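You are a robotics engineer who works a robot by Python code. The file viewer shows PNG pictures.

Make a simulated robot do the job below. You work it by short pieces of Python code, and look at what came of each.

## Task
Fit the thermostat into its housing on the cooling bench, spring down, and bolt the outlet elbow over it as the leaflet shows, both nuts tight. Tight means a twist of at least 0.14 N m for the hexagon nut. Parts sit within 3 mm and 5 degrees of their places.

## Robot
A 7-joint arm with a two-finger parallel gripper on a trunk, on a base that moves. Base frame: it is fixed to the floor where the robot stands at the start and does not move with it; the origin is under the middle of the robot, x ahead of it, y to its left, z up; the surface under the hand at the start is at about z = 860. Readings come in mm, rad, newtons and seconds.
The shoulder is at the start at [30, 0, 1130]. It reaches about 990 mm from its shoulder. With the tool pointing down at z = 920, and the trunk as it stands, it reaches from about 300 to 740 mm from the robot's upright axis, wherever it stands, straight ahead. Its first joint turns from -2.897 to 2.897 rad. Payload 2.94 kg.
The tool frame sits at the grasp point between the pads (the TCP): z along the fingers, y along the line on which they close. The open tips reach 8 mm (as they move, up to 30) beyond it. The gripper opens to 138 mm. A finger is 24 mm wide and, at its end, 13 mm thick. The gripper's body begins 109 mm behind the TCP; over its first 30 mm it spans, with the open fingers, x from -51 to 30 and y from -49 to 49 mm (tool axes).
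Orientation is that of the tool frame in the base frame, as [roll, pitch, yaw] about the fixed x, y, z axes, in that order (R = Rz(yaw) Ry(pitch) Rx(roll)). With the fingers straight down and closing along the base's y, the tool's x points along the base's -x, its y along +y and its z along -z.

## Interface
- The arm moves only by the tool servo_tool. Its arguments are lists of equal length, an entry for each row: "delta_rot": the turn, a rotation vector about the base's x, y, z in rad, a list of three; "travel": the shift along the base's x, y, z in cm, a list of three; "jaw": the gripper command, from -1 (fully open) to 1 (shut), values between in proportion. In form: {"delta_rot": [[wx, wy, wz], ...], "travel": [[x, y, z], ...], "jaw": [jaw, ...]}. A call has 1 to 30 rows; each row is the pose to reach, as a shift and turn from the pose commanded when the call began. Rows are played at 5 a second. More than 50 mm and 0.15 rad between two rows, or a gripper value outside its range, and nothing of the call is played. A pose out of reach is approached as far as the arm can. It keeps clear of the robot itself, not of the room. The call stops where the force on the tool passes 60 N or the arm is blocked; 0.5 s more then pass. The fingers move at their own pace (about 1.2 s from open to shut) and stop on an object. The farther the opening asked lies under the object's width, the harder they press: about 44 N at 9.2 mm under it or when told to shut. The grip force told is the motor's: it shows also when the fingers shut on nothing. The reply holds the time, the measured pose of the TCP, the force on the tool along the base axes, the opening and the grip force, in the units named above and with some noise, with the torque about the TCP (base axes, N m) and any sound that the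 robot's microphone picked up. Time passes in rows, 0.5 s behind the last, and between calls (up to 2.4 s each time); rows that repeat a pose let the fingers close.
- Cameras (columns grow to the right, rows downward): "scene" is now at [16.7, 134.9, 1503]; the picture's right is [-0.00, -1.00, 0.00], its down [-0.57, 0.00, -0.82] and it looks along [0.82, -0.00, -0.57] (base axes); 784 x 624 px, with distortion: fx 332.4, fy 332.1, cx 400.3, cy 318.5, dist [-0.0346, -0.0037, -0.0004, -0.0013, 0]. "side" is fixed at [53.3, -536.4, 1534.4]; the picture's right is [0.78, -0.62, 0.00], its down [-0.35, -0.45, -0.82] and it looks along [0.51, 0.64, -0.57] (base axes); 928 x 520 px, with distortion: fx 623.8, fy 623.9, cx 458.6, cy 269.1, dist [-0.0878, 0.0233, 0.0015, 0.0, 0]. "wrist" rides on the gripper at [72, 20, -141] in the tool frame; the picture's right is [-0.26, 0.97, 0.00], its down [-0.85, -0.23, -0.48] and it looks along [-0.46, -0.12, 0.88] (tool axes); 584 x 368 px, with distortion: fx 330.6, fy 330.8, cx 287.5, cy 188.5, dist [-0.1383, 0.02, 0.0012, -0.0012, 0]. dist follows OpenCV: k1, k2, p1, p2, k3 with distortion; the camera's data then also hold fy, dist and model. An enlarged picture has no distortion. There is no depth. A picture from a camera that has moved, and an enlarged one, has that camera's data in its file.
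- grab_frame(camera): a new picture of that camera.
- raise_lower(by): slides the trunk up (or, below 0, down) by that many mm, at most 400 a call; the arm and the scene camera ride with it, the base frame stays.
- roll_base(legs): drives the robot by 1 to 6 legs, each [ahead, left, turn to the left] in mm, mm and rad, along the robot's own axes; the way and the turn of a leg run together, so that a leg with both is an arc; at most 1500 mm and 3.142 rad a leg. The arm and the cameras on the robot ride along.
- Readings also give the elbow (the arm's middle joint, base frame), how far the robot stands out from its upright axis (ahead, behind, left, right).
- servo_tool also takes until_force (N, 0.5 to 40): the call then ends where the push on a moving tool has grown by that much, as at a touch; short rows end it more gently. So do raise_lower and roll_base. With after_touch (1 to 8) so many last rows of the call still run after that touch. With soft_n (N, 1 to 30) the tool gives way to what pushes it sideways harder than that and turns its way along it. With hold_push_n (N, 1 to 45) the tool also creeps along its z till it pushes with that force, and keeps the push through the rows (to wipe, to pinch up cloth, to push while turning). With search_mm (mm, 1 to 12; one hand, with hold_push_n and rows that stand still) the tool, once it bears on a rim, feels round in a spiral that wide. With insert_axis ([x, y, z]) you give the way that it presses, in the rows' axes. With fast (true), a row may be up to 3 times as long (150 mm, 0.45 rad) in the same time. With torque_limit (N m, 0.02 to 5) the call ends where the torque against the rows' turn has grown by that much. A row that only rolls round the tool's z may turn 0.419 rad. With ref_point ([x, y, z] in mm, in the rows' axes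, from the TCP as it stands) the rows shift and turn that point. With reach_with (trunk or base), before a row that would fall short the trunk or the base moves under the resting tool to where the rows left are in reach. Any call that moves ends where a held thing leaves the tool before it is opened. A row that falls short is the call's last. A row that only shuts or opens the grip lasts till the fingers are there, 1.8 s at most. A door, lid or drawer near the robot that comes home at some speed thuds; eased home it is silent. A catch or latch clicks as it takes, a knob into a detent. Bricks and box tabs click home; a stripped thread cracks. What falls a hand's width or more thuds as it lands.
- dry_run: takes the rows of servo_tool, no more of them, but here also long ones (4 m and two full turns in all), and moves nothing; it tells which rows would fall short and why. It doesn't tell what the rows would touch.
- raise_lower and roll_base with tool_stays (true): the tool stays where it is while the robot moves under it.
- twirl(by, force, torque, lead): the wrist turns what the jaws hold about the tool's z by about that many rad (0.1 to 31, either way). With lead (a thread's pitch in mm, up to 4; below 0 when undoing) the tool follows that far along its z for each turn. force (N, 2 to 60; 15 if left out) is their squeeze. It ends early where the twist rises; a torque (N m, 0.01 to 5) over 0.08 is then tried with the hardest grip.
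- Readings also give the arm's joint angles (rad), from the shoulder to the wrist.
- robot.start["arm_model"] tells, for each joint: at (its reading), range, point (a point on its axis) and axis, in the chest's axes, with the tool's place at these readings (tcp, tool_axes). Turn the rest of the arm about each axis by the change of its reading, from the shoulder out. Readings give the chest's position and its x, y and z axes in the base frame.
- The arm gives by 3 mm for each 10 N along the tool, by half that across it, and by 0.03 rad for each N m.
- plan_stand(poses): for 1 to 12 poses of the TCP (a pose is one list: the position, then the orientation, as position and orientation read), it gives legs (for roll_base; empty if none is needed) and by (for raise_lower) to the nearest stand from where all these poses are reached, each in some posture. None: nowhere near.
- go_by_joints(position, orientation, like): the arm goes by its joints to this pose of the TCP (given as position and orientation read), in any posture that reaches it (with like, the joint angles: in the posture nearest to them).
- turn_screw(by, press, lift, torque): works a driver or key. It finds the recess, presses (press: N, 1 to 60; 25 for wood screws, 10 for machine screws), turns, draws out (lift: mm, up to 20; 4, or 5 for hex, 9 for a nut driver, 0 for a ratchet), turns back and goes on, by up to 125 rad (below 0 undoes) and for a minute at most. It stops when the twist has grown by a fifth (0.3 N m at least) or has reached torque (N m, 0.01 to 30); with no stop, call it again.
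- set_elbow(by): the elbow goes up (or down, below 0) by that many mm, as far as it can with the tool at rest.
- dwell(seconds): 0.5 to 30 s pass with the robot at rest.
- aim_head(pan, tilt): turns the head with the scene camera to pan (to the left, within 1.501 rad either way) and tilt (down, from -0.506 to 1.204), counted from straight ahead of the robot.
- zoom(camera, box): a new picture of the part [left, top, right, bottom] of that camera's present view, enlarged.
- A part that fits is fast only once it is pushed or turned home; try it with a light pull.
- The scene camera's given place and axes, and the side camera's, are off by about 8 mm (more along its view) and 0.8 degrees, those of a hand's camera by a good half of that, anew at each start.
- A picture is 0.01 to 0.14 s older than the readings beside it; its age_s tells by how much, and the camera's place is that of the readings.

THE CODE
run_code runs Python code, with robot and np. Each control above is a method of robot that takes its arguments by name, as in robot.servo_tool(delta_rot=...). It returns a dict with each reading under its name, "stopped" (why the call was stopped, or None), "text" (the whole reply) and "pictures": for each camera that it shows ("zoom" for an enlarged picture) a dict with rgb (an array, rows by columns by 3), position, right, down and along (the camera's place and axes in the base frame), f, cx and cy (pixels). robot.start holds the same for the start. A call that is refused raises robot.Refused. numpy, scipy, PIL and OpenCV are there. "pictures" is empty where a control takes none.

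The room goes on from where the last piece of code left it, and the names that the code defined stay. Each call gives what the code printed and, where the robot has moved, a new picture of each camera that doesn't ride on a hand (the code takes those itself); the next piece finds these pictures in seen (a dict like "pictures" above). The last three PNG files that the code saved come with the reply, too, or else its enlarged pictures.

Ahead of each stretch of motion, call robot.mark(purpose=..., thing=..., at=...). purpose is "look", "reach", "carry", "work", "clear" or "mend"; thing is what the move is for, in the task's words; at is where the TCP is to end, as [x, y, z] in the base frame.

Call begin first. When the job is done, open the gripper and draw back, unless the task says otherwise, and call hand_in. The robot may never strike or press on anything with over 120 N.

Request:
begin()

```text
The code runs in /workdir/runs/start0.
time: 0.0
position: [396.1, -201.0, 1227.8]
orientation: [-3.14, -0.001, -3.141]
contact_force: [0.5, 0.4, -0.4]
torque: [-0.03, -0.03, 0.01]
opening: 138.3
grip_force: 0.1
joint angles: [0.375, 0.089, -0.134, 1.538, 0.01, 1.517, -0.511]
elbow: [87.7, -25.6, 1483.8]
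trunk travel left (down, up): [-350.0, 104.0]
robot x, y, heading: [3.5, -3.1, -0.0]
stands out: [447.0, 283.0, 283.0, 293.0]
chest position: [-0.3, -0.2, 1130.1]
chest axes: [[1.0, 0.0, 0.0], [0.0, 1.0, 0.0], [0.0, 0.0, 1.0]]
head pan, tilt: [-0.002, 0.607]
at 0 s; pictures: scene, side
```

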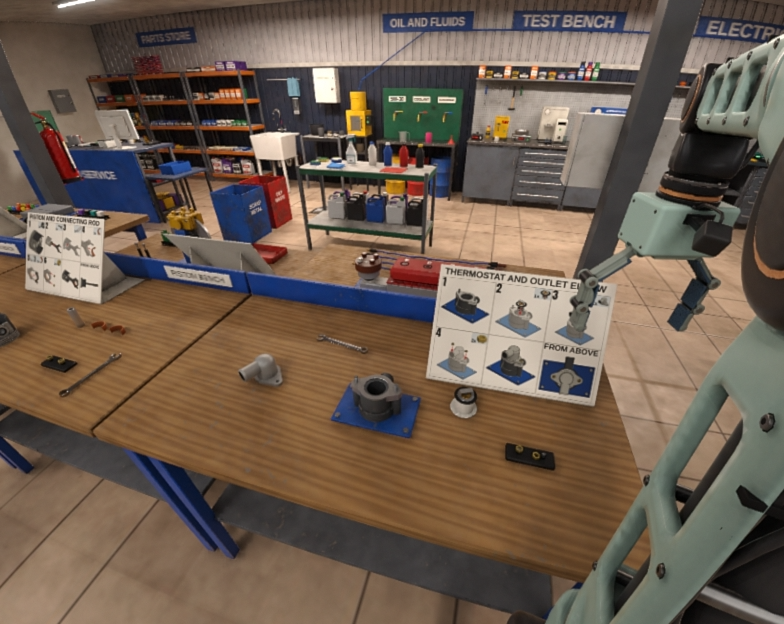

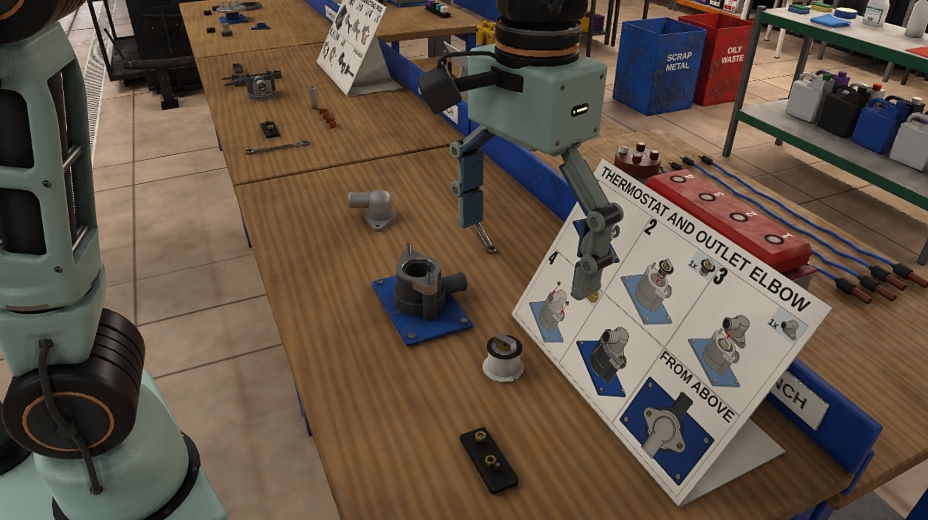

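```python
from PIL import Image
import cv2, json
print(robot.start.keys())
print(robot.start['arm_model'])
def save(p,name):
    Image.fromarray(np.asarray(p['rgb']).astype(np.uint8)).save(name)
def zoom(cam,box,name=None):
    r=robot.zoom(camera=cam,box=box)
    p=r['pictures']['zoom']
    if name: save(p,name)
    return p
z=zoom('scene',[420,255,625,415],'a.png')
print({k:(v if k!='rgb' else v.shape) for k,v in z.items()})
z=zoom('side',[500,150,840,510],'b.png')
print({k:(v if k!='rgb' else v.shape) for k,v in z.items()})
for c,p in robot.start['pictures'].items():
    print(c,{k:(v if k!='rgb' else v.shape) for k,v in p.items()})
```

```text
dict_keys(['stopped', 'text', 'time', 'position', 'orientation', 'contact_force', 'torque', 'opening', 'grip_force', 'joint angles', 'elbow', 'trunk travel left (down, up)', 'robot x, y, heading', 'stands out', 'chest position', 'chest axes', 'head pan, tilt', 'pictures', 'arm_model'])
{'at': [0.37594, 0.08849, -0.13456, 1.53729, 0.01047, 1.51634, -0.51138], 'range': [[-2.86234, 2.86234], [-1.46608, 2.05949], [-2.56563, 2.56563], [0.03491, 2.56563], [-2.86234, 2.86234], [-2.00713, 2.00713], [-3.00197, 3.00197]], 'point': [[30.0, 0.0, -140.0], [30.0, 0.0, 0.0], [38.9, -3.5, 107.6], [89.3, -28.4, 355.6], [188.7, -83.6, 383.7], [396.0, -199.7, 370.8], [396.0, -199.8, 300.8]], 'axis': [[0.0, 0.0, -1.0], [0.3671, 0.9302, 0.0], [0.0822, -0.0325, 0.9961], [0.4882, 0.8727, -0.0119], [0.8711, -0.4881, -0.0542], [0.4887, 0.8724, -0.0014], [-0.0005, -0.0013, -1.0]], 'slides': [False, False, False, False, False, False, False], 'tcp': [395.9, -200.1, 98.8], 'tool_axes': [[-1.0, -0.0007, 0.0005], [-0.0007, 1.0, -0.0013], [-0.0005, -0.0013, -1.0]]}
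{'position': array([  16.7,  134.9, 1503. ]), 'right': array([-0.001, -1.   ,  0.   ]), 'down': array([-5.706e-01,  6.000e-04, -8.212e-01]), 'along': array([ 8.212e-01, -8.000e-04, -5.706e-01]), 'f': 1238.3, 'cx': -73.6, 'cy': 251.2, 'age_s': 0.042, 'rgb': (630, 784, 3)}
{'position': array([  53.3, -536.4, 1534.4]), 'right': array([ 0.7836, -0.6213,  0.    ]), 'down': array([-0.353 , -0.4452, -0.8229]), 'along': array([ 0.5113,  0.6448, -0.5681]), 'f': 863.6, 'cx': 217.3, 'cy': 171.3, 'age_s': 0.113, 'rgb': (518, 928, 3)}
scene {'position': array([  16.7,  134.9, 1503. ]), 'right': array([-0.001, -1.   ,  0.   ]), 'down': array([-5.706e-01,  6.000e-04, -8.212e-01]), 'along': array([ 8.212e-01, -8.000e-04, -5.706e-01]), 'f': 332.4, 'cx': 400.3, 'cy': 318.5, 'fy': 332.1, 'dist': array([-0.0346, -0.0037, -0.0004, -0.0013,  0.    ]), 'model': 'radial', 'age_s': 0.042, 'rgb': (624, 784, 3)}
wrist {'position': array([ 325.6, -180.7, 1370.3]), 'right': array([ 0.2619,  0.9651, -0.0017]), 'down': array([ 0.8489, -0.2296,  0.4761]), 'along': array([ 0.4591, -0.1261, -0.8793]), 'f': 330.6, 'cx': 287.5, 'cy': 188.5, 'fy': 330.8, 'dist': array([-0.1383,  0.02  ,  0.0012, -0.0012,  0.    ]), 'model': 'radial', 'age_s': 0.031, 'rgb': (368, 584, 3)}
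side {'position': array([  53.3, -536.4, 1534.4]), 'right': array([ 0.7836, -0.6213,  0.    ]), 'down': array([-0.353 , -0.4452, -0.8229]), 'along': array([ 0.5113,  0.6448, -0.5681]), 'f': 623.8, 'cx': 458.6, 'cy': 269.1, 'fy': 623.9, 'dist': array([-0.0878,  0.0233,  0.0015,  0.    ,  0.    ]), 'model': 'radial', 'age_s': 0.113, 'rgb': (520, 928, 3)}
at 0 s; pictures: a.png, b.png
```

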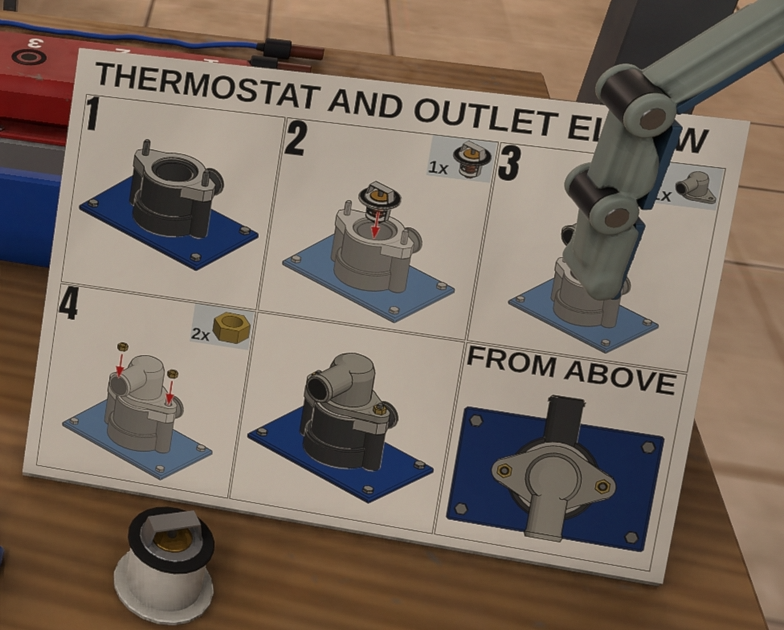

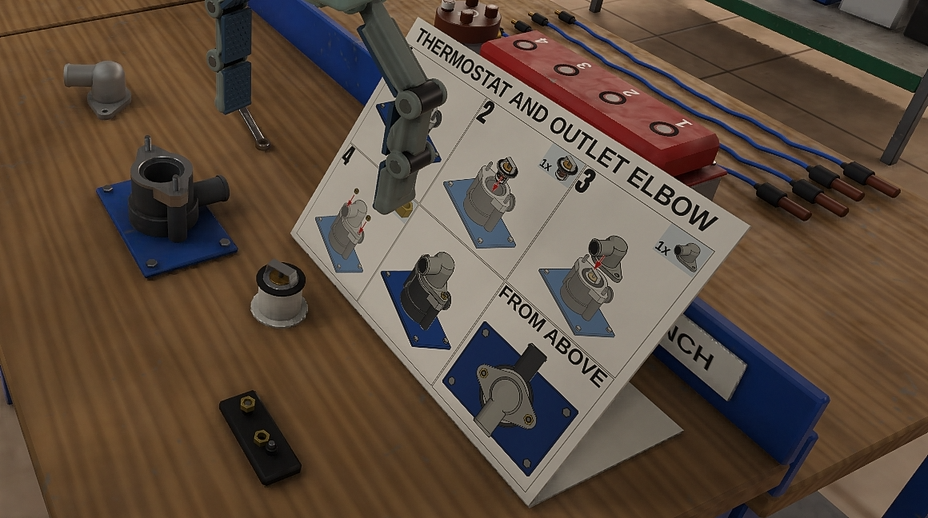

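```python
Z={}
Z['sc_h']=zoom('scene',[320,350,440,445],'a.png')
Z['sd_h']=zoom('side',[350,230,505,350],'b.png')
w=robot.grab_frame(camera='wrist')['pictures']['wrist']; Z['w0']=w; save(w,'c.png')
```

```text
at 0 s; pictures: a.png, b.png, c.png
```

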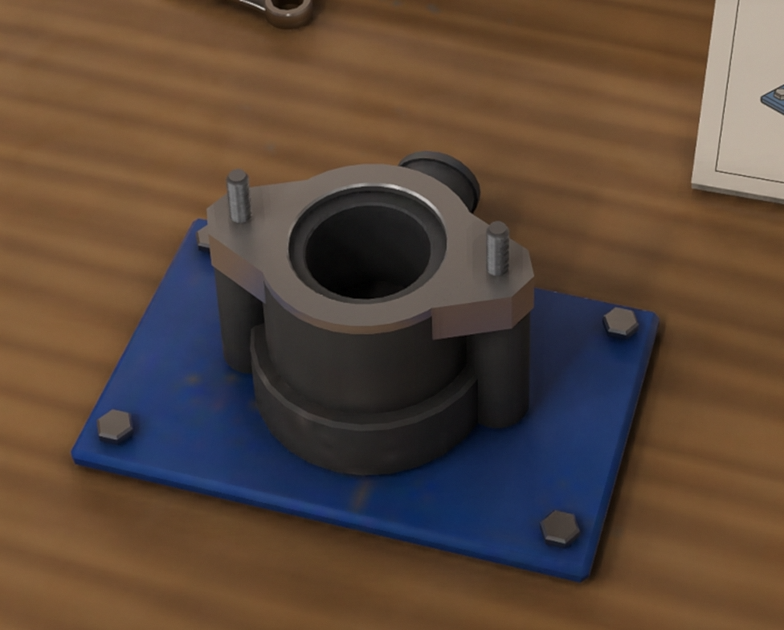

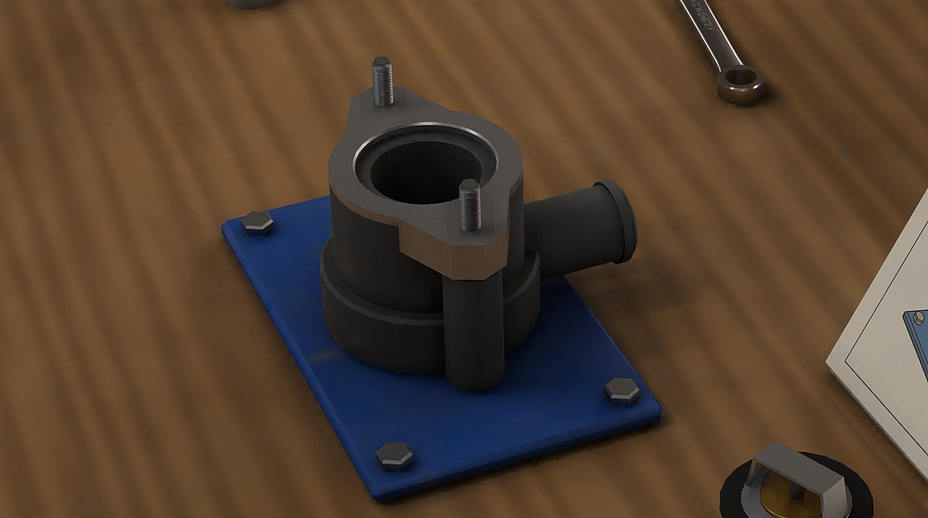

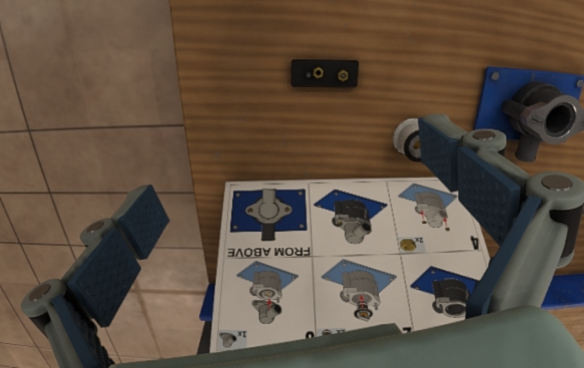

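```python
Z['sc_t']=zoom('scene',[430,370,565,480],'a.png')
Z['sd_t']=zoom('side',[450,318,560,400],'b.png')
Z['sd_n']=zoom('side',[430,415,550,500],'c.png')
```

```text
at 0 s; pictures: a.png, b.png, c.png
```

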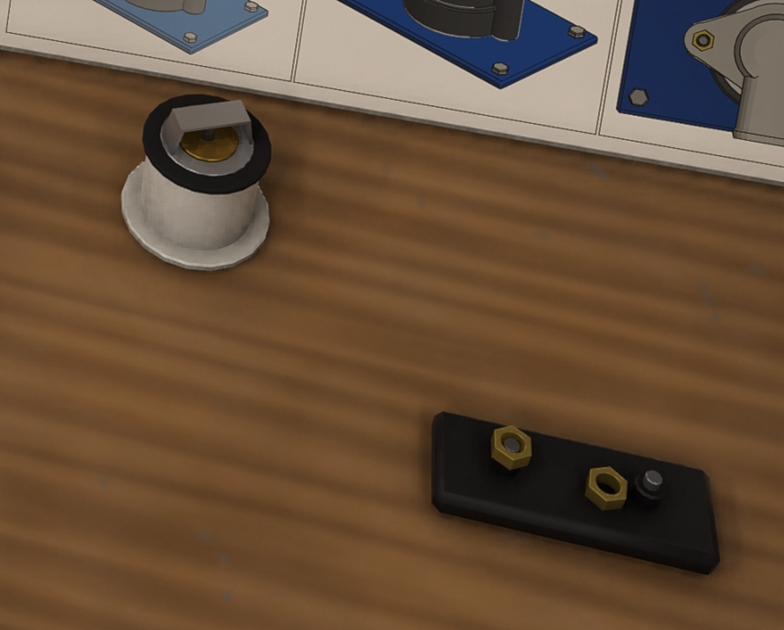

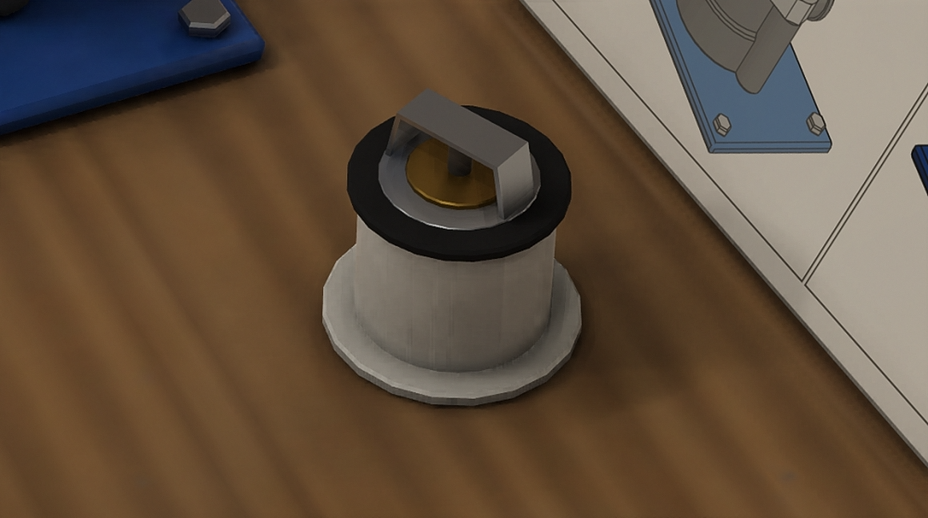

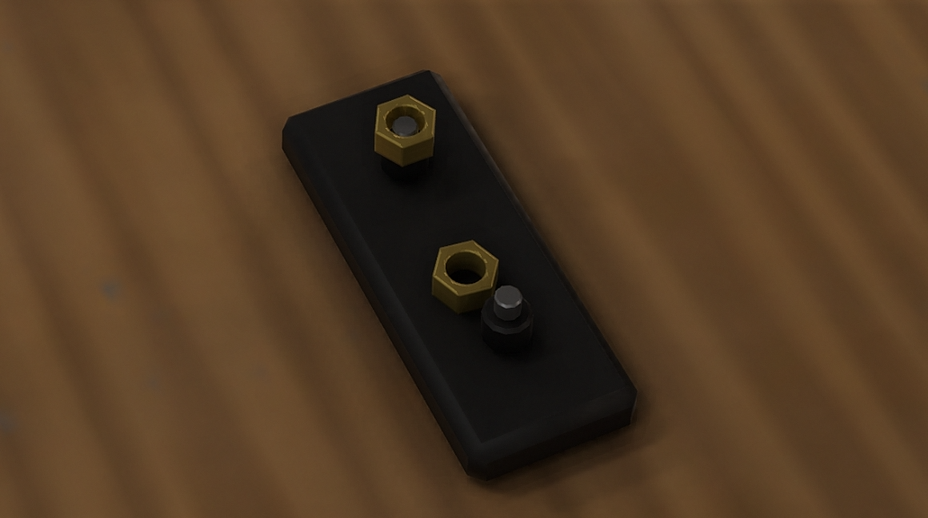

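```python
Z['sc_e']=zoom('scene',[210,325,330,420],'a.png')
Z['sd_e']=zoom('side',[310,170,440,245],'b.png')
Z['sd_l']=zoom('side',[600,240,760,340],'c.png')
```

```text
at 0 s; pictures: a.png, b.png, c.png
```

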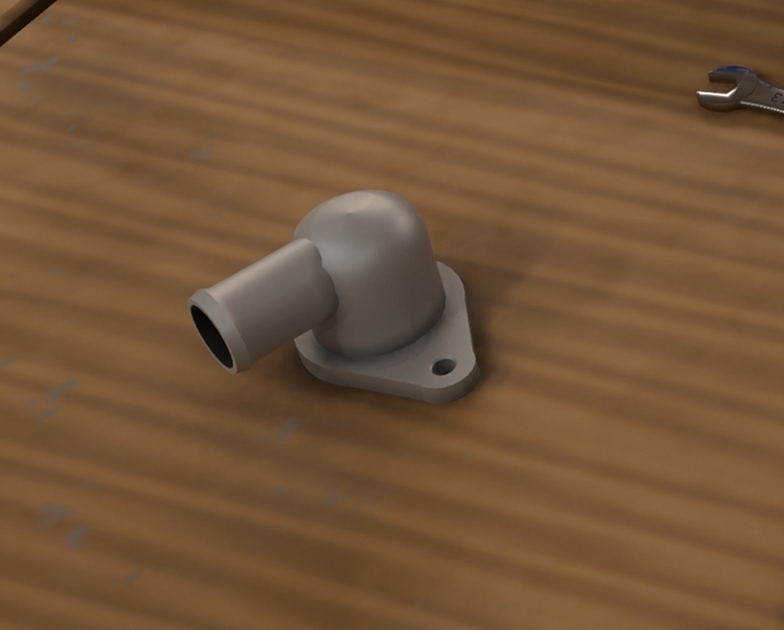

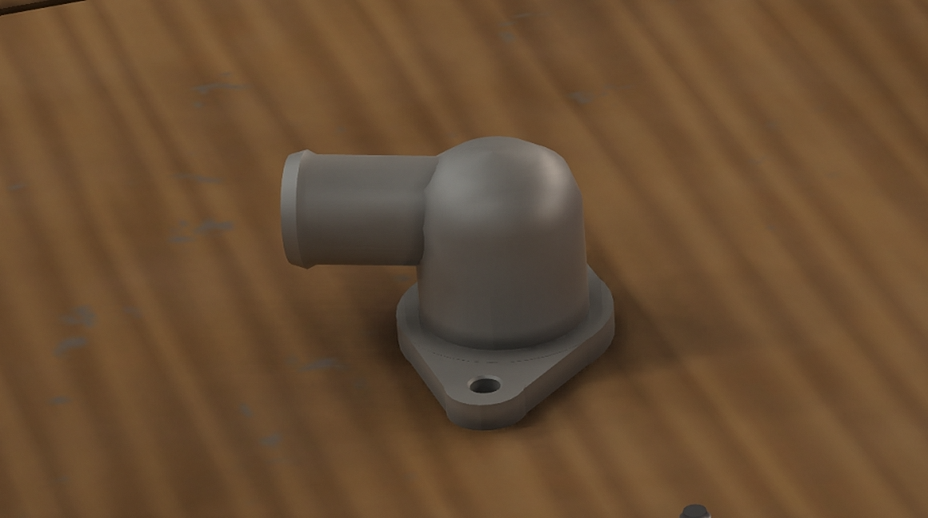

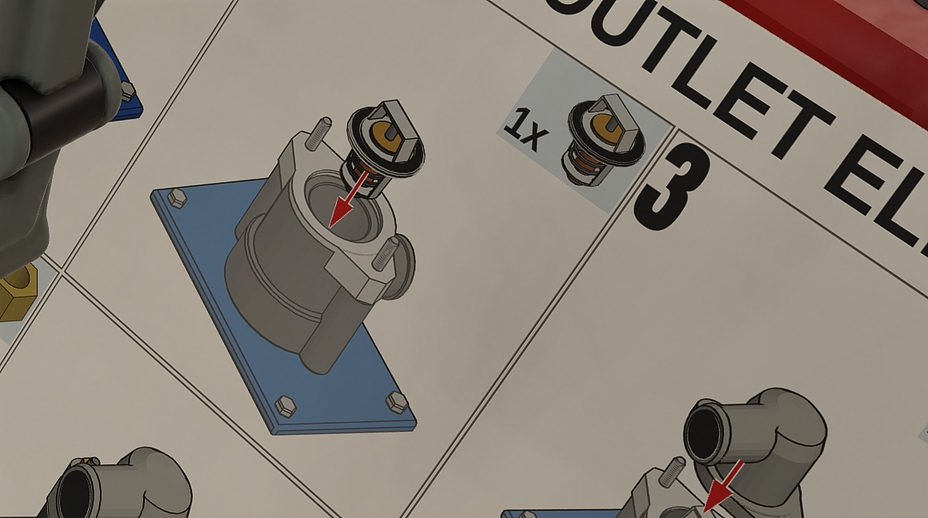

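```python
Z['w_n']=zoom('wrist',[275,42,375,105],'a.png')
Z['w_h']=zoom('wrist',[440,55,584,170],'b.png')
Z['w_t']=zoom('wrist',[360,105,460,170],'c.png')
for k,p in Z.items(): print(k,{kk:(np.round(v,4) if kk not in('rgb','model') else None) for kk,v in p.items()})
```

```text
sc_h {'position': array([  16.7,  134.9, 1503. ]), 'right': array([-0.001, -1.   ,  0.   ]), 'down': array([-5.706e-01,  6.000e-04, -8.212e-01]), 'along': array([ 8.212e-01, -8.000e-04, -5.706e-01]), 'f': np.float64(2157.9), 'cx': np.float64(524.0), 'cy': np.float64(-201.6), 'age_s': np.float64(0.042), 'rgb': None}
sd_h {'position': array([  53.3, -536.4, 1534.4]), 'right': array([ 0.7836, -0.6213,  0.    ]), 'down': array([-0.353 , -0.4452, -0.8229]), 'along': array([ 0.5113,  0.6448, -0.5681]), 'f': np.float64(2686.6), 'cx': np.float64(598.6), 'cy': np.float64(168.8), 'age_s': np.float64(0.113), 'rgb': None}
w0 {'position': array([ 325.6, -180.7, 1370.3]), 'right': array([ 0.2619,  0.9651, -0.0017]), 'down': array([ 0.8489, -0.2296,  0.4761]), 'along': array([ 0.4591, -0.1261, -0.8793]), 'f': np.float64(330.6), 'cx': np.float64(287.5), 'cy': np.float64(188.5), 'fy': np.float64(330.8), 'dist': array([-0.1383,  0.02  ,  0.0012, -0.0012,  0.    ]), 'model': None, 'age_s': np.float64(0.031), 'rgb': None}
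sc_t {'position': array([  16.7,  134.9, 1503. ]), 'right': array([-0.001, -1.   ,  0.   ]), 'down': array([-5.706e-01,  6.000e-04, -8.212e-01]), 'along': array([ 8.212e-01, -8.000e-04, -5.706e-01]), 'f': np.float64(1845.2), 'cx': np.float64(-157.8), 'cy': np.float64(-286.4), 'age_s': np.float64(0.042), 'rgb': None}
sd_t {'position': array([  53.3, -536.4, 1534.4]), 'right': array([ 0.7836, -0.6213,  0.    ]), 'down': array([-0.353 , -0.4452, -0.8229]), 'along': array([ 0.5113,  0.6448, -0.5681]), 'f': np.float64(3916.2), 'cx': np.float64(170.8), 'cy': np.float64(-307.4), 'age_s': np.float64(0.113), 'rgb': None}
sd_n {'position': array([  53.3, -536.4, 1534.4]), 'right': array([ 0.7836, -0.6213,  0.    ]), 'down': array([-0.353 , -0.4452, -0.8229]), 'along': array([ 0.5113,  0.6448, -0.5681]), 'f': np.float64(3709.4), 'cx': np.float64(274.7), 'cy': np.float64(-871.1), 'age_s': np.float64(0.113), 'rgb': None}
sc_e {'position': array([  16.7,  134.9, 1503. ]), 'right': array([-0.001, -1.   ,  0.   ]), 'down': array([-5.706e-01,  6.000e-04, -8.212e-01]), 'along': array([ 8.212e-01, -8.000e-04, -5.706e-01]), 'f': np.float64(2127.4), 'cx': np.float64(1234.1), 'cy': np.float64(-36.2), 'age_s': np.float64(0.042), 'rgb': None}
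sd_e {'position': array([  53.3, -536.4, 1534.4]), 'right': array([ 0.7836, -0.6213,  0.    ]), 'down': array([-0.353 , -0.4452, -0.8229]), 'along': array([ 0.5113,  0.6448, -0.5681]), 'f': np.float64(4263.5), 'cx': np.float64(1039.2), 'cy': np.float64(682.9), 'age_s': np.float64(0.113), 'rgb': None}
sd_l {'position': array([  53.3, -536.4, 1534.4]), 'right': array([ 0.7836, -0.6213,  0.    ]), 'down': array([-0.353 , -0.4452, -0.8229]), 'along': array([ 0.5113,  0.6448, -0.5681]), 'f': np.float64(3169.0), 'cx': np.float64(-678.6), 'cy': np.float64(151.9), 'age_s': np.float64(0.113), 'rgb': None}
w_n {'position': array([ 325.6, -180.7, 1370.3]), 'right': array([ 0.2619,  0.9651, -0.0017]), 'down': array([ 0.8489, -0.2296,  0.4761]), 'along': array([ 0.4591, -0.1261, -0.8793]), 'f': np.float64(1799.3), 'cx': np.float64(78.3), 'cy': np.float64(830.7), 'age_s': np.float64(0.031), 'rgb': None}
w_h {'position': array([ 325.6, -180.7, 1370.3]), 'right': array([ 0.2619,  0.9651, -0.0017]), 'down': array([ 0.8489, -0.2296,  0.4761]), 'along': array([ 0.4591, -0.1261, -0.8793]), 'f': np.float64(883.4), 'cx': np.float64(-388.3), 'cy': np.float64(423.4), 'age_s': np.float64(0.031), 'rgb': None}
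w_t {'position': array([ 325.6, -180.7, 1370.3]), 'right': array([ 0.2619,  0.9651, -0.0017]), 'down': array([ 0.8489, -0.2296,  0.4761]), 'along': array([ 0.4591, -0.1261, -0.8793]), 'f': np.float64(1773.2), 'cx': np.float64(-392.1), 'cy': np.float64(472.3), 'age_s': np.float64(0.031), 'rgb': None}
at 0 s; pictures: a.png, b.png, c.png
```

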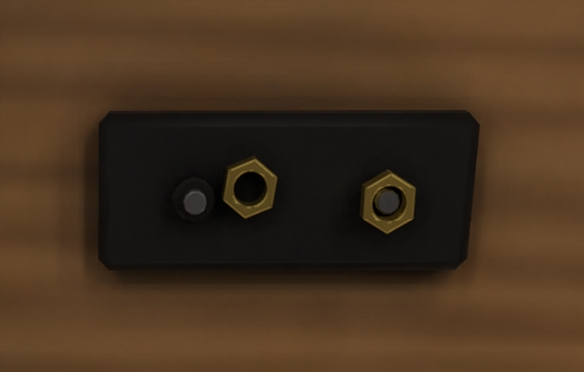

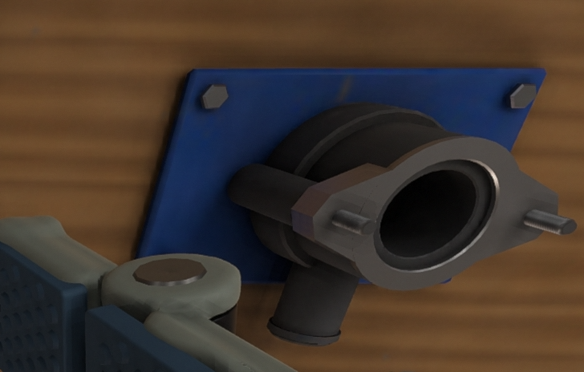

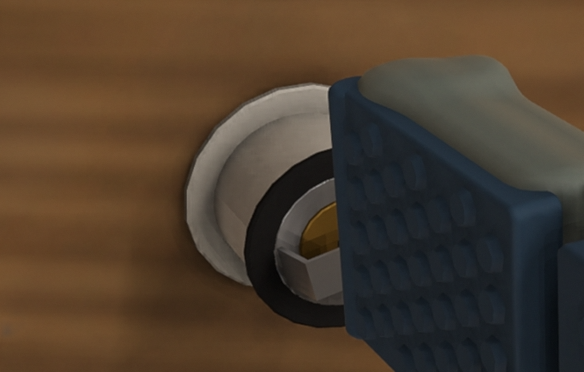

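```python
from scipy.spatial.transform import Rotation as Rot
from scipy.optimize import least_squares
np.set_printoptions(precision=2,suppress=True,linewidth=160)
def camR(p): return np.array([p['right'],p['down'],p['along']]).T
def ray(p,uv):
    if 'dist' in p and p['dist'] is not None:
        K=np.array([[p['f'],0,p['cx']],[0,p.get('fy',p['f']),p['cy']],[0,0,1]])
        x,y=cv2.undistortPoints(np.array([[uv]],float),K,np.array(p['dist']))[0,0]
    else: x,y=(uv[0]-p['cx'])/p['f'],(uv[1]-p['cy'])/p['f']
    d=camR(p)@np.array([x,y,1]); return np.array(p['position'],float),d/np.linalg.norm(d)
def tri(obs):
    A=np.zeros((3,3));b=np.zeros(3);rs=[]
    for p,uv in obs:
        o,d=ray(p,uv);M=np.eye(3)-np.outer(d,d);A+=M;b+=M@o;rs.append((o,M))
    X=np.linalg.solve(A,b)
    return X,np.array([np.linalg.norm(M@(X-o)) for o,M in rs])
def onz(p,uv,z):
    o,d=ray(p,uv);return o+d*(z-o[2])/d[2]
def proj(p,X):
    c=(np.atleast_2d(X)-p['position'])@camR(p)
    if 'dist' in p and p['dist'] is not None:
        K=np.array([[p['f'],0,p['cx']],[0,p.get('fy',p['f']),p['cy']],[0,0,1]])
        return cv2.projectPoints(c.astype(float),np.zeros(3),np.zeros(3),K,np.array(p['dist']))[0][:,0]
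    return np.c_[c[:,0]/c[:,2]*p['f']+p['cx'],c[:,1]/c[:,2]*p['f']+p['cy']]
OBS={
'studL':[('sc_h',(237.5,177)),('sd_h',(381.5,62)),('w_h',(569,227))],
'studR':[('sc_h',(498.5,228)),('sd_h',(469.5,185)),('w_h',(367,226))],
'boltNL':[('sc_h',(114,423)),('sd_h',(257,220)),('w_h',(523,96))],
'boltNR':[('sc_h',(560,526)),('sd_h',(394,454)),('w_h',(215,96))],
'boltFR':[('sc_h',(620,320)),('sd_h',(622,388))],
'nutA':[('sc_t',(511,441)),('sd_n',(405,117)),('w_n',(388,201))],
'nutB':[('sc_t',(606.5,483)),('sd_n',(465.5,264)),('w_n',(250,187))],
'peg':[('sc_t',(653.5,478)),('sd_n',(508,297)),('w_n',(194,202))],
'eh':[('sc_e',(444,367)),('sd_e',(485,384))],
'br1':[('sc_t',(174,109)),('sd_t',(428,90))],
'br2':[('sc_t',(180,132)),('sd_t',(397,113))],
'br3':[('sc_t',(243,100)),('sd_t',(528,141))],
'br4':[('sc_t',(249,121)),('sd_t',(497,168))],
}
for k,o in OBS.items():
    X,e=tri([(Z[c],uv) for c,uv in o]);print(k,X,e)
```

```text
studL [559.21 233.59 956.02] [6.84 6.02 4.93]
studR [534.53 140.94 956.21] [7.   5.1  5.48]
boltNL [523.63 281.   866.85] [7.62 6.86 5.44]
boltNR [480.74 119.62 866.79] [6.84 5.38 5.07]
boltFR [571.29  97.52 870.68] [5.36 5.36]
nutA [ 424.32 -119.74  882.79] [5.99 2.87 5.26]
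nutB [ 412.9  -153.49  874.52] [5.59 2.56 4.92]
peg [ 411.47 -168.85  880.19] [5.37 2.67 4.62]
eh [625.76 453.3  872.62] [7.31 7.31]
br1 [556.64  -5.85 919.33] [4.65 4.65]
br2 [545.64  -6.8  918.02] [4.2 4.2]
br3 [561.6  -35.65 920.18] [4.15 4.15]
br4 [551.14 -36.56 918.33] [4.4 4.4]
at 0 s; pictures: none, as the robot has not moved
```

```python
Z['sc_l2']=zoom('scene',[490,288,552,340],'a.png')
Z['sd_l3']=zoom('side',[680,305,775,392],'b.png')
Z['sd_g']=zoom('side',[420,90,660,310],'c.png')
```

```text
at 0 s; pictures: a.png, b.png, c.png
```

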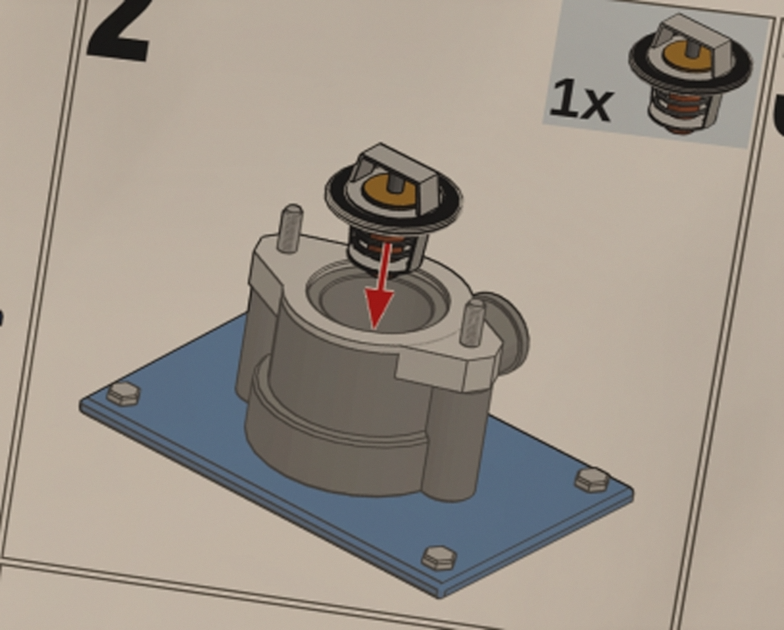

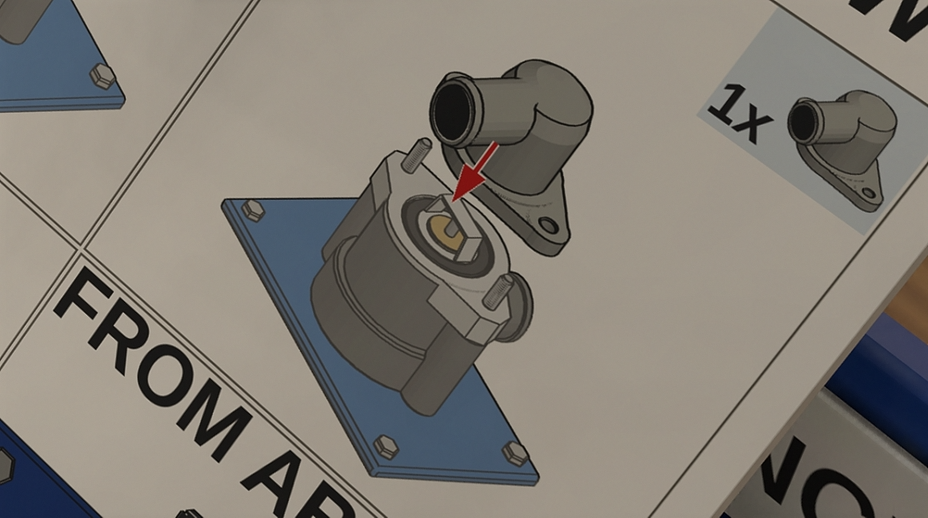

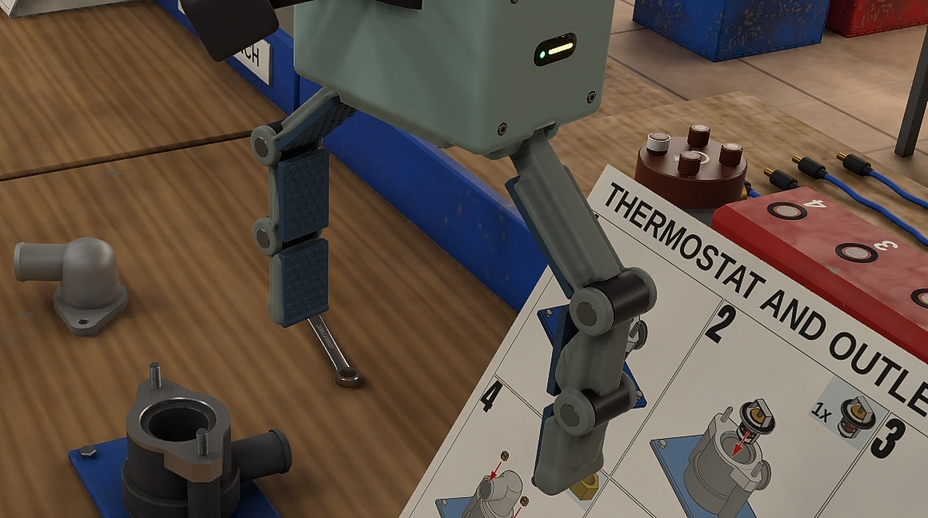

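```python
Z['w_f1']=zoom('wrist',[20,170,200,300],'a.png')
Z['w_f2']=zoom('wrist',[400,100,584,250],'b.png')
Z['sc_g']=zoom('scene',[550,240,730,360],'c.png')
S0=robot.start
def TR(r): return np.array(r['position'],float),Rot.from_euler('xyz',r['orientation']).as_matrix()
P0,R0=TR(S0)
pts=np.array([[sx*12,sy*69.15,8] for sy in(-1,1) for sx in(-1,1)])
W=P0+pts@R0.T
for k in ['w_f1','w_f2','sc_g','sd_g']: print(k,proj(Z[k],W))
```

```text
w_f1 [[ 488.56  141.16]
 [ 437.99   46.15]
 [1142.43  -13.53]
 [1133.29 -130.42]]
w_f2 [[-452.96  295.74]
 [-495.5   215.82]
 [  97.05  165.63]
 [  89.36   67.3 ]]
sc_g [[510.23 416.72]
 [557.84 457.1 ]
 [128.76 417.58]
 [160.14 458.  ]]
sd_g [[577.88 463.76]
 [532.77 488.29]
 [333.47 314.91]
 [290.04 332.84]]
at 0 s; pictures: a.png, b.png, c.png
```

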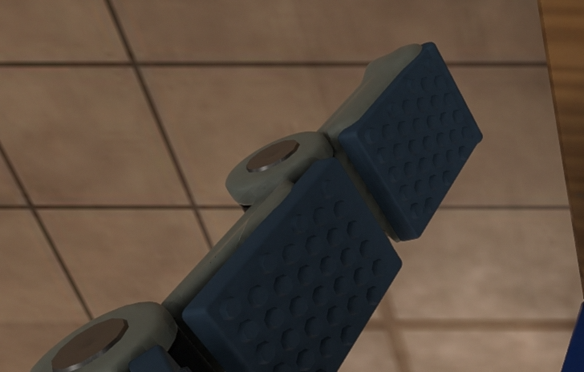

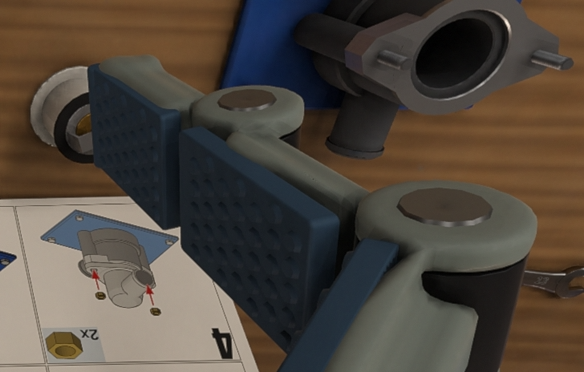

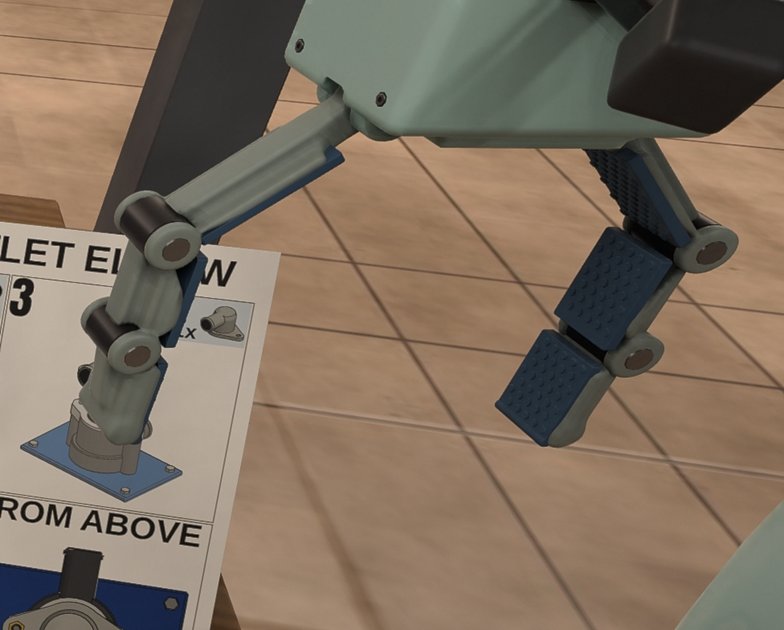

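```python
CAM={}  # name -> (type, toolpose)
for k in Z: CAM[k]=('scene' if k.startswith('sc') else 'side' if k.startswith('sd') else 'wrist',(P0,R0))
TOBS=[] # (pic, uv, fn(params)->tool point)
# finger params: xp (pin x), yd, zd, ym, zm, xw (pad half width), yp, zt
def fp(kind,sy,sx=1):
    if kind=='d': return lambda q:np.array([q[0],sy*q[1],q[2]])
    if kind=='m': return lambda q:np.array([q[0],sy*q[3],q[4]])
    if kind=='t': return lambda q:np.array([sx*q[5],sy*q[6],q[7]])
for pic,uv,f in [('w_f2',(246,99),fp('d',1)),('sc_g',(138,355),fp('d',1)),('sd_g',(262,239),fp('d',1)),
 ('w_f2',(445,205),fp('m',1)),('sc_g',(175,250),fp('m',1)),('sd_g',(261,148),fp('m',1)),
 ('w_f1',(272,156),fp('d',-1)),('sc_g',(637,358),fp('d',-1)),('sd_g',(569,414),fp('d',-1)),
 ('w_f1',(91,344),fp('m',-1)),('sc_g',(711,252),fp('m',-1)),('sd_g',(588,314),fp('m',-1)),
 ('w_f1',(483,139),fp('t',-1,-1)),('sc_g',(496,405),fp('t',-1,-1)),('w_f1',(435,43),fp('t',-1,1)),('sc_g',(544,446),fp('t',-1,1)),
 ('w_f2',(95,163),fp('t',1,-1)),('sd_g',(328,311),fp('t',1,-1)),('w_f2',(89,68),fp('t',1,1)),('sd_g',(285,327),fp('t',1,1))]:
    TOBS.append((pic,uv,f))
Q0=np.array([14,78,-24,78,-60,11.5,69.15,8.]); QS=np.array([5,10,10,10,10,0.7,0.5,0.7])
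CORR={'scene':np.zeros(6),'side':np.zeros(6),'wrist':np.zeros(6)}
def fix(p,typ,c=None):
    # correction in camera's own axes
    c=CORR[typ] if c is None else c
    R=camR(p); 
    U,_,Vt=np.linalg.svd(R);R=U@Vt
    R2=R@Rot.from_rotvec(c[3:]).as_matrix()
    q=dict(p);q['position']=np.array(p['position'],float)+R@c[:3];q['right'],q['down'],q['along']=R2.T
    return q
def C(k): return fix(Z[k],CAM[k][0])
PT={}
EXTRA=[]
def BA(verbose=True):
    global QF
    names=list(OBS); X0=np.array([tri([(C(c),uv) for c,uv in OBS[n]])[0] if len(OBS[n])>1 else PT[n] for n in names])
    types=['scene','side','wrist']
    grp={}
    for k in Z:
        if CAM[k][0]=='wrist': grp[k]=tuple(np.round(Z[k]['position'],1))
    gl=sorted(set(grp.values()))
    def un(x): return {t:x[6*i:6*i+6] for i,t in enumerate(types)},x[18:26],x[26:26+3*len(names)].reshape(-1,3),x[26+3*len(names):].reshape(-1,6)
    def res(x,detail=False):
        cs,q,X,G=un(x);r=[];cache={};det=[]
        def cam(k,world=True):
            if (k,world) not in cache:
                c=cs[CAM[k][0]]
                if CAM[k][0]=='wrist' and world: c=c+G[gl.index(grp[k])]
                cache[(k,world)]=fix(Z[k],CAM[k][0],c)
            return cache[(k,world)]
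        for n,Xn in zip(names,X):
            for k,uv in OBS[n]:
                e=proj(cam(k),Xn)[0]-uv;r+=list(e/1.2);det.append((n,k,e))
        for k,uv,f in TOBS:
            P,R=CAM[k][1];e=proj(cam(k,False),P+R@f(q))[0]-uv;r+=list(e/2.5);det.append(('tool',k,e))
        for t in types:
            s=(5,0.009) if t!='wrist' else (3,0.005)
            r+=list(cs[t][:3]/(np.array([1,1,1.5])*s[0]))+list(cs[t][3:]/s[1])
        r+=list((q-Q0)/QS)
        r+=list((G/np.array([.3,.3,.3,.001,.001,.001])).ravel())
        D=dict(zip(names,X))
        for f in EXTRA: r+=list(np.atleast_1d(f(D)))
        return det if detail else np.array(r)
    x0=np.r_[np.concatenate([CORR[t] for t in types]),Q0,X0.ravel(),np.zeros(6*len(gl))]
    s=least_squares(res,x0,loss='soft_l1',f_scale=2,x_scale='jac')
    cs,QF,X,G=un(s.x)
    for t in types: CORR[t]=cs[t]
    PT.update(dict(zip(names,X)))
    try: sd=np.sqrt(np.diag(np.linalg.inv(s.jac.T@s.jac)))
    except: sd=s.x*0
    sX=un(sd)[2]
    if verbose:
        for t in types: print(t,cs[t][:3],np.degrees(cs[t][3:]))
        print('fingers',QF)
        for n,a,b in zip(names,X,sX): print(n,a,'+-',b)
        print('big res',[(n,k,np.round(e,1).tolist()) for n,k,e in res(s.x,True) if np.abs(e).max()>2.5])
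        print('G',np.abs(G[:,:3]).max(),np.abs(G[:,3:]).max())
EXTRA.append(lambda D:[(D['studL'][2]-D['studR'][2])/0.1,(D['boltNL'][2]-D['boltNR'][2])/0.1,(D['boltFR'][2]-D['boltNR'][2])/0.1])
BA()
```

```text
scene [6.59 4.87 2.38] [-0.28  0.11 -0.38]
side [-4.    3.    0.81] [0.08 0.55 0.15]
wrist [0.56 1.06 0.17] [ 0.17  0.06 -0.25]
fingers [ 13.27  82.68 -28.64  84.06 -68.19  11.76  69.41   7.95]
studL [554.48 225.24 957.99] +- [2.29 3.55 3.1 ]
studR [530.48 134.   957.99] +- [2.06 2.79 3.1 ]
boltNL [518.94 271.6  870.16] +- [2.3  3.98 3.79]
boltNR [476.59 112.49 870.16] +- [1.92 2.66 3.79]
boltFR [567.98  88.79 870.16] +- [2.55 2.59 3.79]
nutA [ 421.4  -123.82  884.63] +- [1.45 1.07 3.33]
nutB [ 410.16 -157.26  876.21] +- [1.43 0.96 3.38]
peg [ 408.83 -172.43  881.55] +- [1.41 0.92 3.33]
eh [626.13 444.58 867.87] +- [3.76 5.98 4.76]
br1 [552.81 -13.67 919.09] +- [2.16 1.81 3.26]
br2 [541.89 -14.62 918.11] +- [2.08 1.79 3.25]
br3 [557.71 -43.25 920.18] +- [2.17 1.64 3.24]
br4 [547.13 -44.15 918.36] +- [2.1  1.62 3.24]
big res [('tool', 'sc_g', [-3.9, -2.3])]
G 0.14066356907363026 0.00035443593462894157
at 0 s; pictures: none, as the robot has not moved
```

```python
for c in ['scene','side']:
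    Z[c+'0']=robot.start['pictures'][c];CAM[c+'0']=(c,(P0,R0))
for a,b in [((427,378),(513,316)),((596,405),(681,505)),((441,264),(603,160)),((616,285),(831,308))]:
    print(tri([(C('scene0'),a),(C('side0'),b)]))
def Rdown(ya):  # tool down with closing line (tool y) at angle ya (deg) in base
    a=np.radians(ya);y=np.array([np.cos(a),np.sin(a),0]);z=np.array([0,0,-1.]);return np.c_[np.cross(y,z),y,z]
def yang(R): return np.degrees(np.arctan2(R[1,1],R[0,1]))
def jw(o): return float(np.clip(1-2*o/138.3,-1,1))
ST={'P':P0.copy(),'R':Rdown(90),'jaw':-1.0,'last':S0}
def rows(Ps,Rs,Js):
    return dict(delta_rot=[Rot.from_matrix(R@ST['R'].T).as_rotvec().tolist() for R in Rs],travel=[((np.array(P)-ST['P'])/10).tolist() for P in Ps],jaw=[float(j) for j in Js])
def brief(r):
    P,R=TR(r);print('t',r['time'],'P',P,'ya %.2f'%yang(R),'tilt',np.degrees(R[:2,2]),'F',r['contact_force'],'T',r['torque'],'open',r['opening'],'grip',r['grip_force'],'stop',r['stopped'])
def play(Ps,Rs,Js,**kw):
    r=robot.servo_tool(**rows(Ps,Rs,Js),**kw)
    ST['last']=r;ST['jaw']=float(Js[-1])
    if r['stopped'] or kw.get('hold_push_n') or kw.get('soft_n'):
        ST['P'],ST['R']=TR(r); print(r['text'])
    else: ST['P']=np.array(Ps[-1],float);ST['R']=Rs[-1]
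    brief(r);return r
def path(way,R=None,jaw=None,n=None,v=36,w=0.115,rs=(0,1),js=(0,1),blend=40):
    # smooth path through way points (corners rounded), eased at both ends
    pts=[ST['P']]+[np.array(p,float) for p in way]
    D=[pts[0]]
    for i in range(1,len(pts)-1):
        a,b,c=pts[i-1],pts[i],pts[i+1]
        la,lc=np.linalg.norm(a-b),np.linalg.norm(c-b)
        p=b+(a-b)/la*min(blend,la*0.5);q=b+(c-b)/lc*min(blend,lc*0.5)
        for t in np.linspace(0,1,20): D.append((1-t)**2*p+2*t*(1-t)*b+t*t*q)
    D.append(pts[-1]);D=np.array(D)
    s=np.r_[0,np.cumsum(np.linalg.norm(np.diff(D,axis=0),axis=1)+1e-9)]
    R=ST['R'] if R is None else R
    rv=Rot.from_matrix(R@ST['R'].T).as_rotvec()
    if n is None: n=int(max(3,np.ceil(s[-1]/v)+1,np.ceil(np.linalg.norm(rv)/w/(rs[1]-rs[0]))+1))
    k=min(3,n/2.)
    tt=np.arange(n)+.5;sp=np.minimum(1,np.minimum(tt,n-tt)/k);u=np.cumsum(sp)/sp.sum()
    Ps=np.c_[[np.interp(u*s[-1],s,D[:,i]) for i in range(3)]].T
    ur=np.clip((u-rs[0])/(rs[1]-rs[0]),0,1);uj=np.clip((u-js[0])/(js[1]-js[0]),0,1)
    Rs=[Rot.from_rotvec(rv*x).as_matrix()@ST['R'] for x in ur]
    j1=ST['jaw'] if jaw is None else jaw
    Js=ST['jaw']+(j1-ST['jaw'])*uj
    return list(Ps),Rs,list(Js)
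pp=path([[545,-35,1080],[550,-29,1005]],Rdown(9.7),jw(36),n=16,js=(0,0.8),blend=80)
print(np.array(pp[0]),[round(yang(R)) for R in pp[1]])
print(robot.dry_run(**rows(*pp))['text'])
```

```text
(array([647.88,  53.81, 860.47]), array([0.09, 0.09]))
(array([ 549.41, -354.86,  867.54]), array([0.26, 0.26]))
(array([ 794.27,   22.09, 1121.9 ]), array([1.03, 1.03]))
(array([ 696.69, -385.79, 1121.1 ]), array([0.57, 0.57]))
[[ 398.5  -198.32 1225.42]
 [ 405.7  -190.3  1218.27]
 [ 417.7  -176.92 1206.36]
 [ 432.09 -160.87 1192.07]
 [ 446.49 -144.82 1177.78]
 [ 460.89 -128.77 1163.49]
 [ 475.29 -112.72 1149.2 ]
 [ 489.69  -96.67 1134.91]
 [ 504.06  -80.64 1120.56]
 [ 517.93  -65.16 1105.18]
 [ 530.72  -50.88 1087.84]
 [ 541.41  -38.91 1067.61]
 [ 547.4   -32.12 1043.59]
 [ 548.86  -30.37 1022.15]
 [ 549.71  -29.34 1009.29]
 [ 550.    -29.   1005.  ]] [89, 86, 81, 75, 68, 62, 56, 50, 44, 37, 31, 25, 19, 14, 11, 10]
every row is in reach
at 0 s; pictures: scene, side
```

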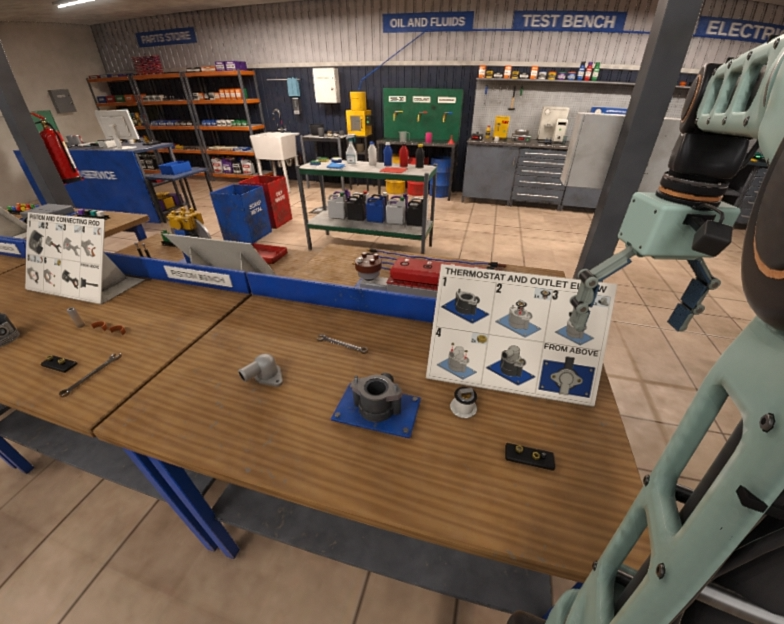

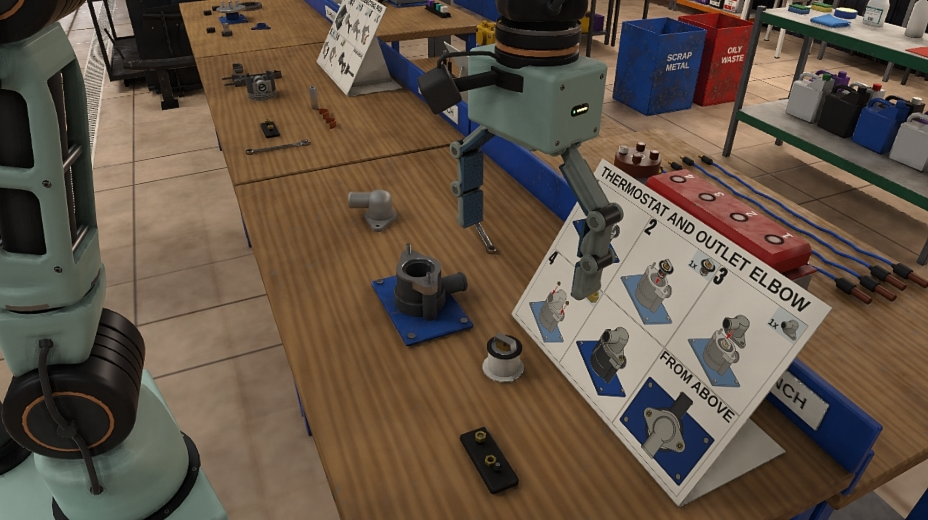

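```python
robot.mark(purpose='reach',thing='thermostat',at=[550,-29,940])
pp=path([[545,-35,1080],[550,-29,995]],Rdown(9.7),jw(36),n=16,js=(0,0.8),blend=80)
r=play(*pp)
print(r['text'])
def shot(name,cam,box=None,fn=None):
    r=robot.zoom(camera=cam,box=box) if box is not None else robot.grab_frame(camera=cam)
    p=r['pictures']['zoom' if box is not None else cam]
    Z[name]=p
    if cam=='wrist':
        # tool pose from the camera's own data
        Rt=camR(p)@RCAM.T;U,_,Vt=np.linalg.svd(Rt);Rt=U@Vt
        CAM[name]=(cam,(np.array(p['position'])-Rt@TCAM,Rt))
    else: CAM[name]=(cam,TR(ST['last']))
    if fn: save(p,fn)
    return p
RCAM=R0.T@camR(Z['w0']);TCAM=R0.T@(Z['w0']['position']-P0);print(TCAM,RCAM)
shot('w1','wrist',None,'a.png');print(CAM['w1'])
```

```text
t 3.6 P [550.5 -29.1 997.1] ya 9.81 tilt [-0.33  0.  ] F [0.3, -0.3, 0.4] T [0.02, -0.01, -0.02] open 35.0 grip 0.0 stop None
time: 3.6
position: [550.5, -29.1, 997.1]
orientation: [-3.136, -0.001, 1.742]
contact_force: [0.3, -0.3, 0.4]
torque: [0.02, -0.01, -0.02]
opening: 35.0
grip_force: 0.0
joint angles: [-0.052, 0.52, -0.145, 1.616, 0.086, 1.016, 1.283]
elbow: [241.1, 2.3, 1425.9]
joints allow a turn about the tool's z of: [2.443, -5.061]
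trunk travel left (down, up): [-350.0, 104.0]
robot x, y, heading: [3.5, -3.1, -0.0]
stands out: [602.0, 283.0, 283.0, 283.0]
chest position: [-0.3, -0.2, 1130.1]
chest axes: [[1.0, 0.0, 0.0], [0.0, 1.0, 0.0], [0.0, 0.0, 1.0]]
head pan, tilt: [-0.002, 0.607]
[  70.63   20.11 -142.46] [[-0.26 -0.85 -0.46]
 [ 0.96 -0.23 -0.12]
 [-0.   -0.48  0.88]]
('wrist', (array([549.81, -26.51, 995.48]), array([[-0.17,  0.99, -0.01],
       [ 0.99,  0.17,  0.  ],
       [ 0.  , -0.01, -1.  ]])))
at 4 s; pictures: scene, side, a.png
```

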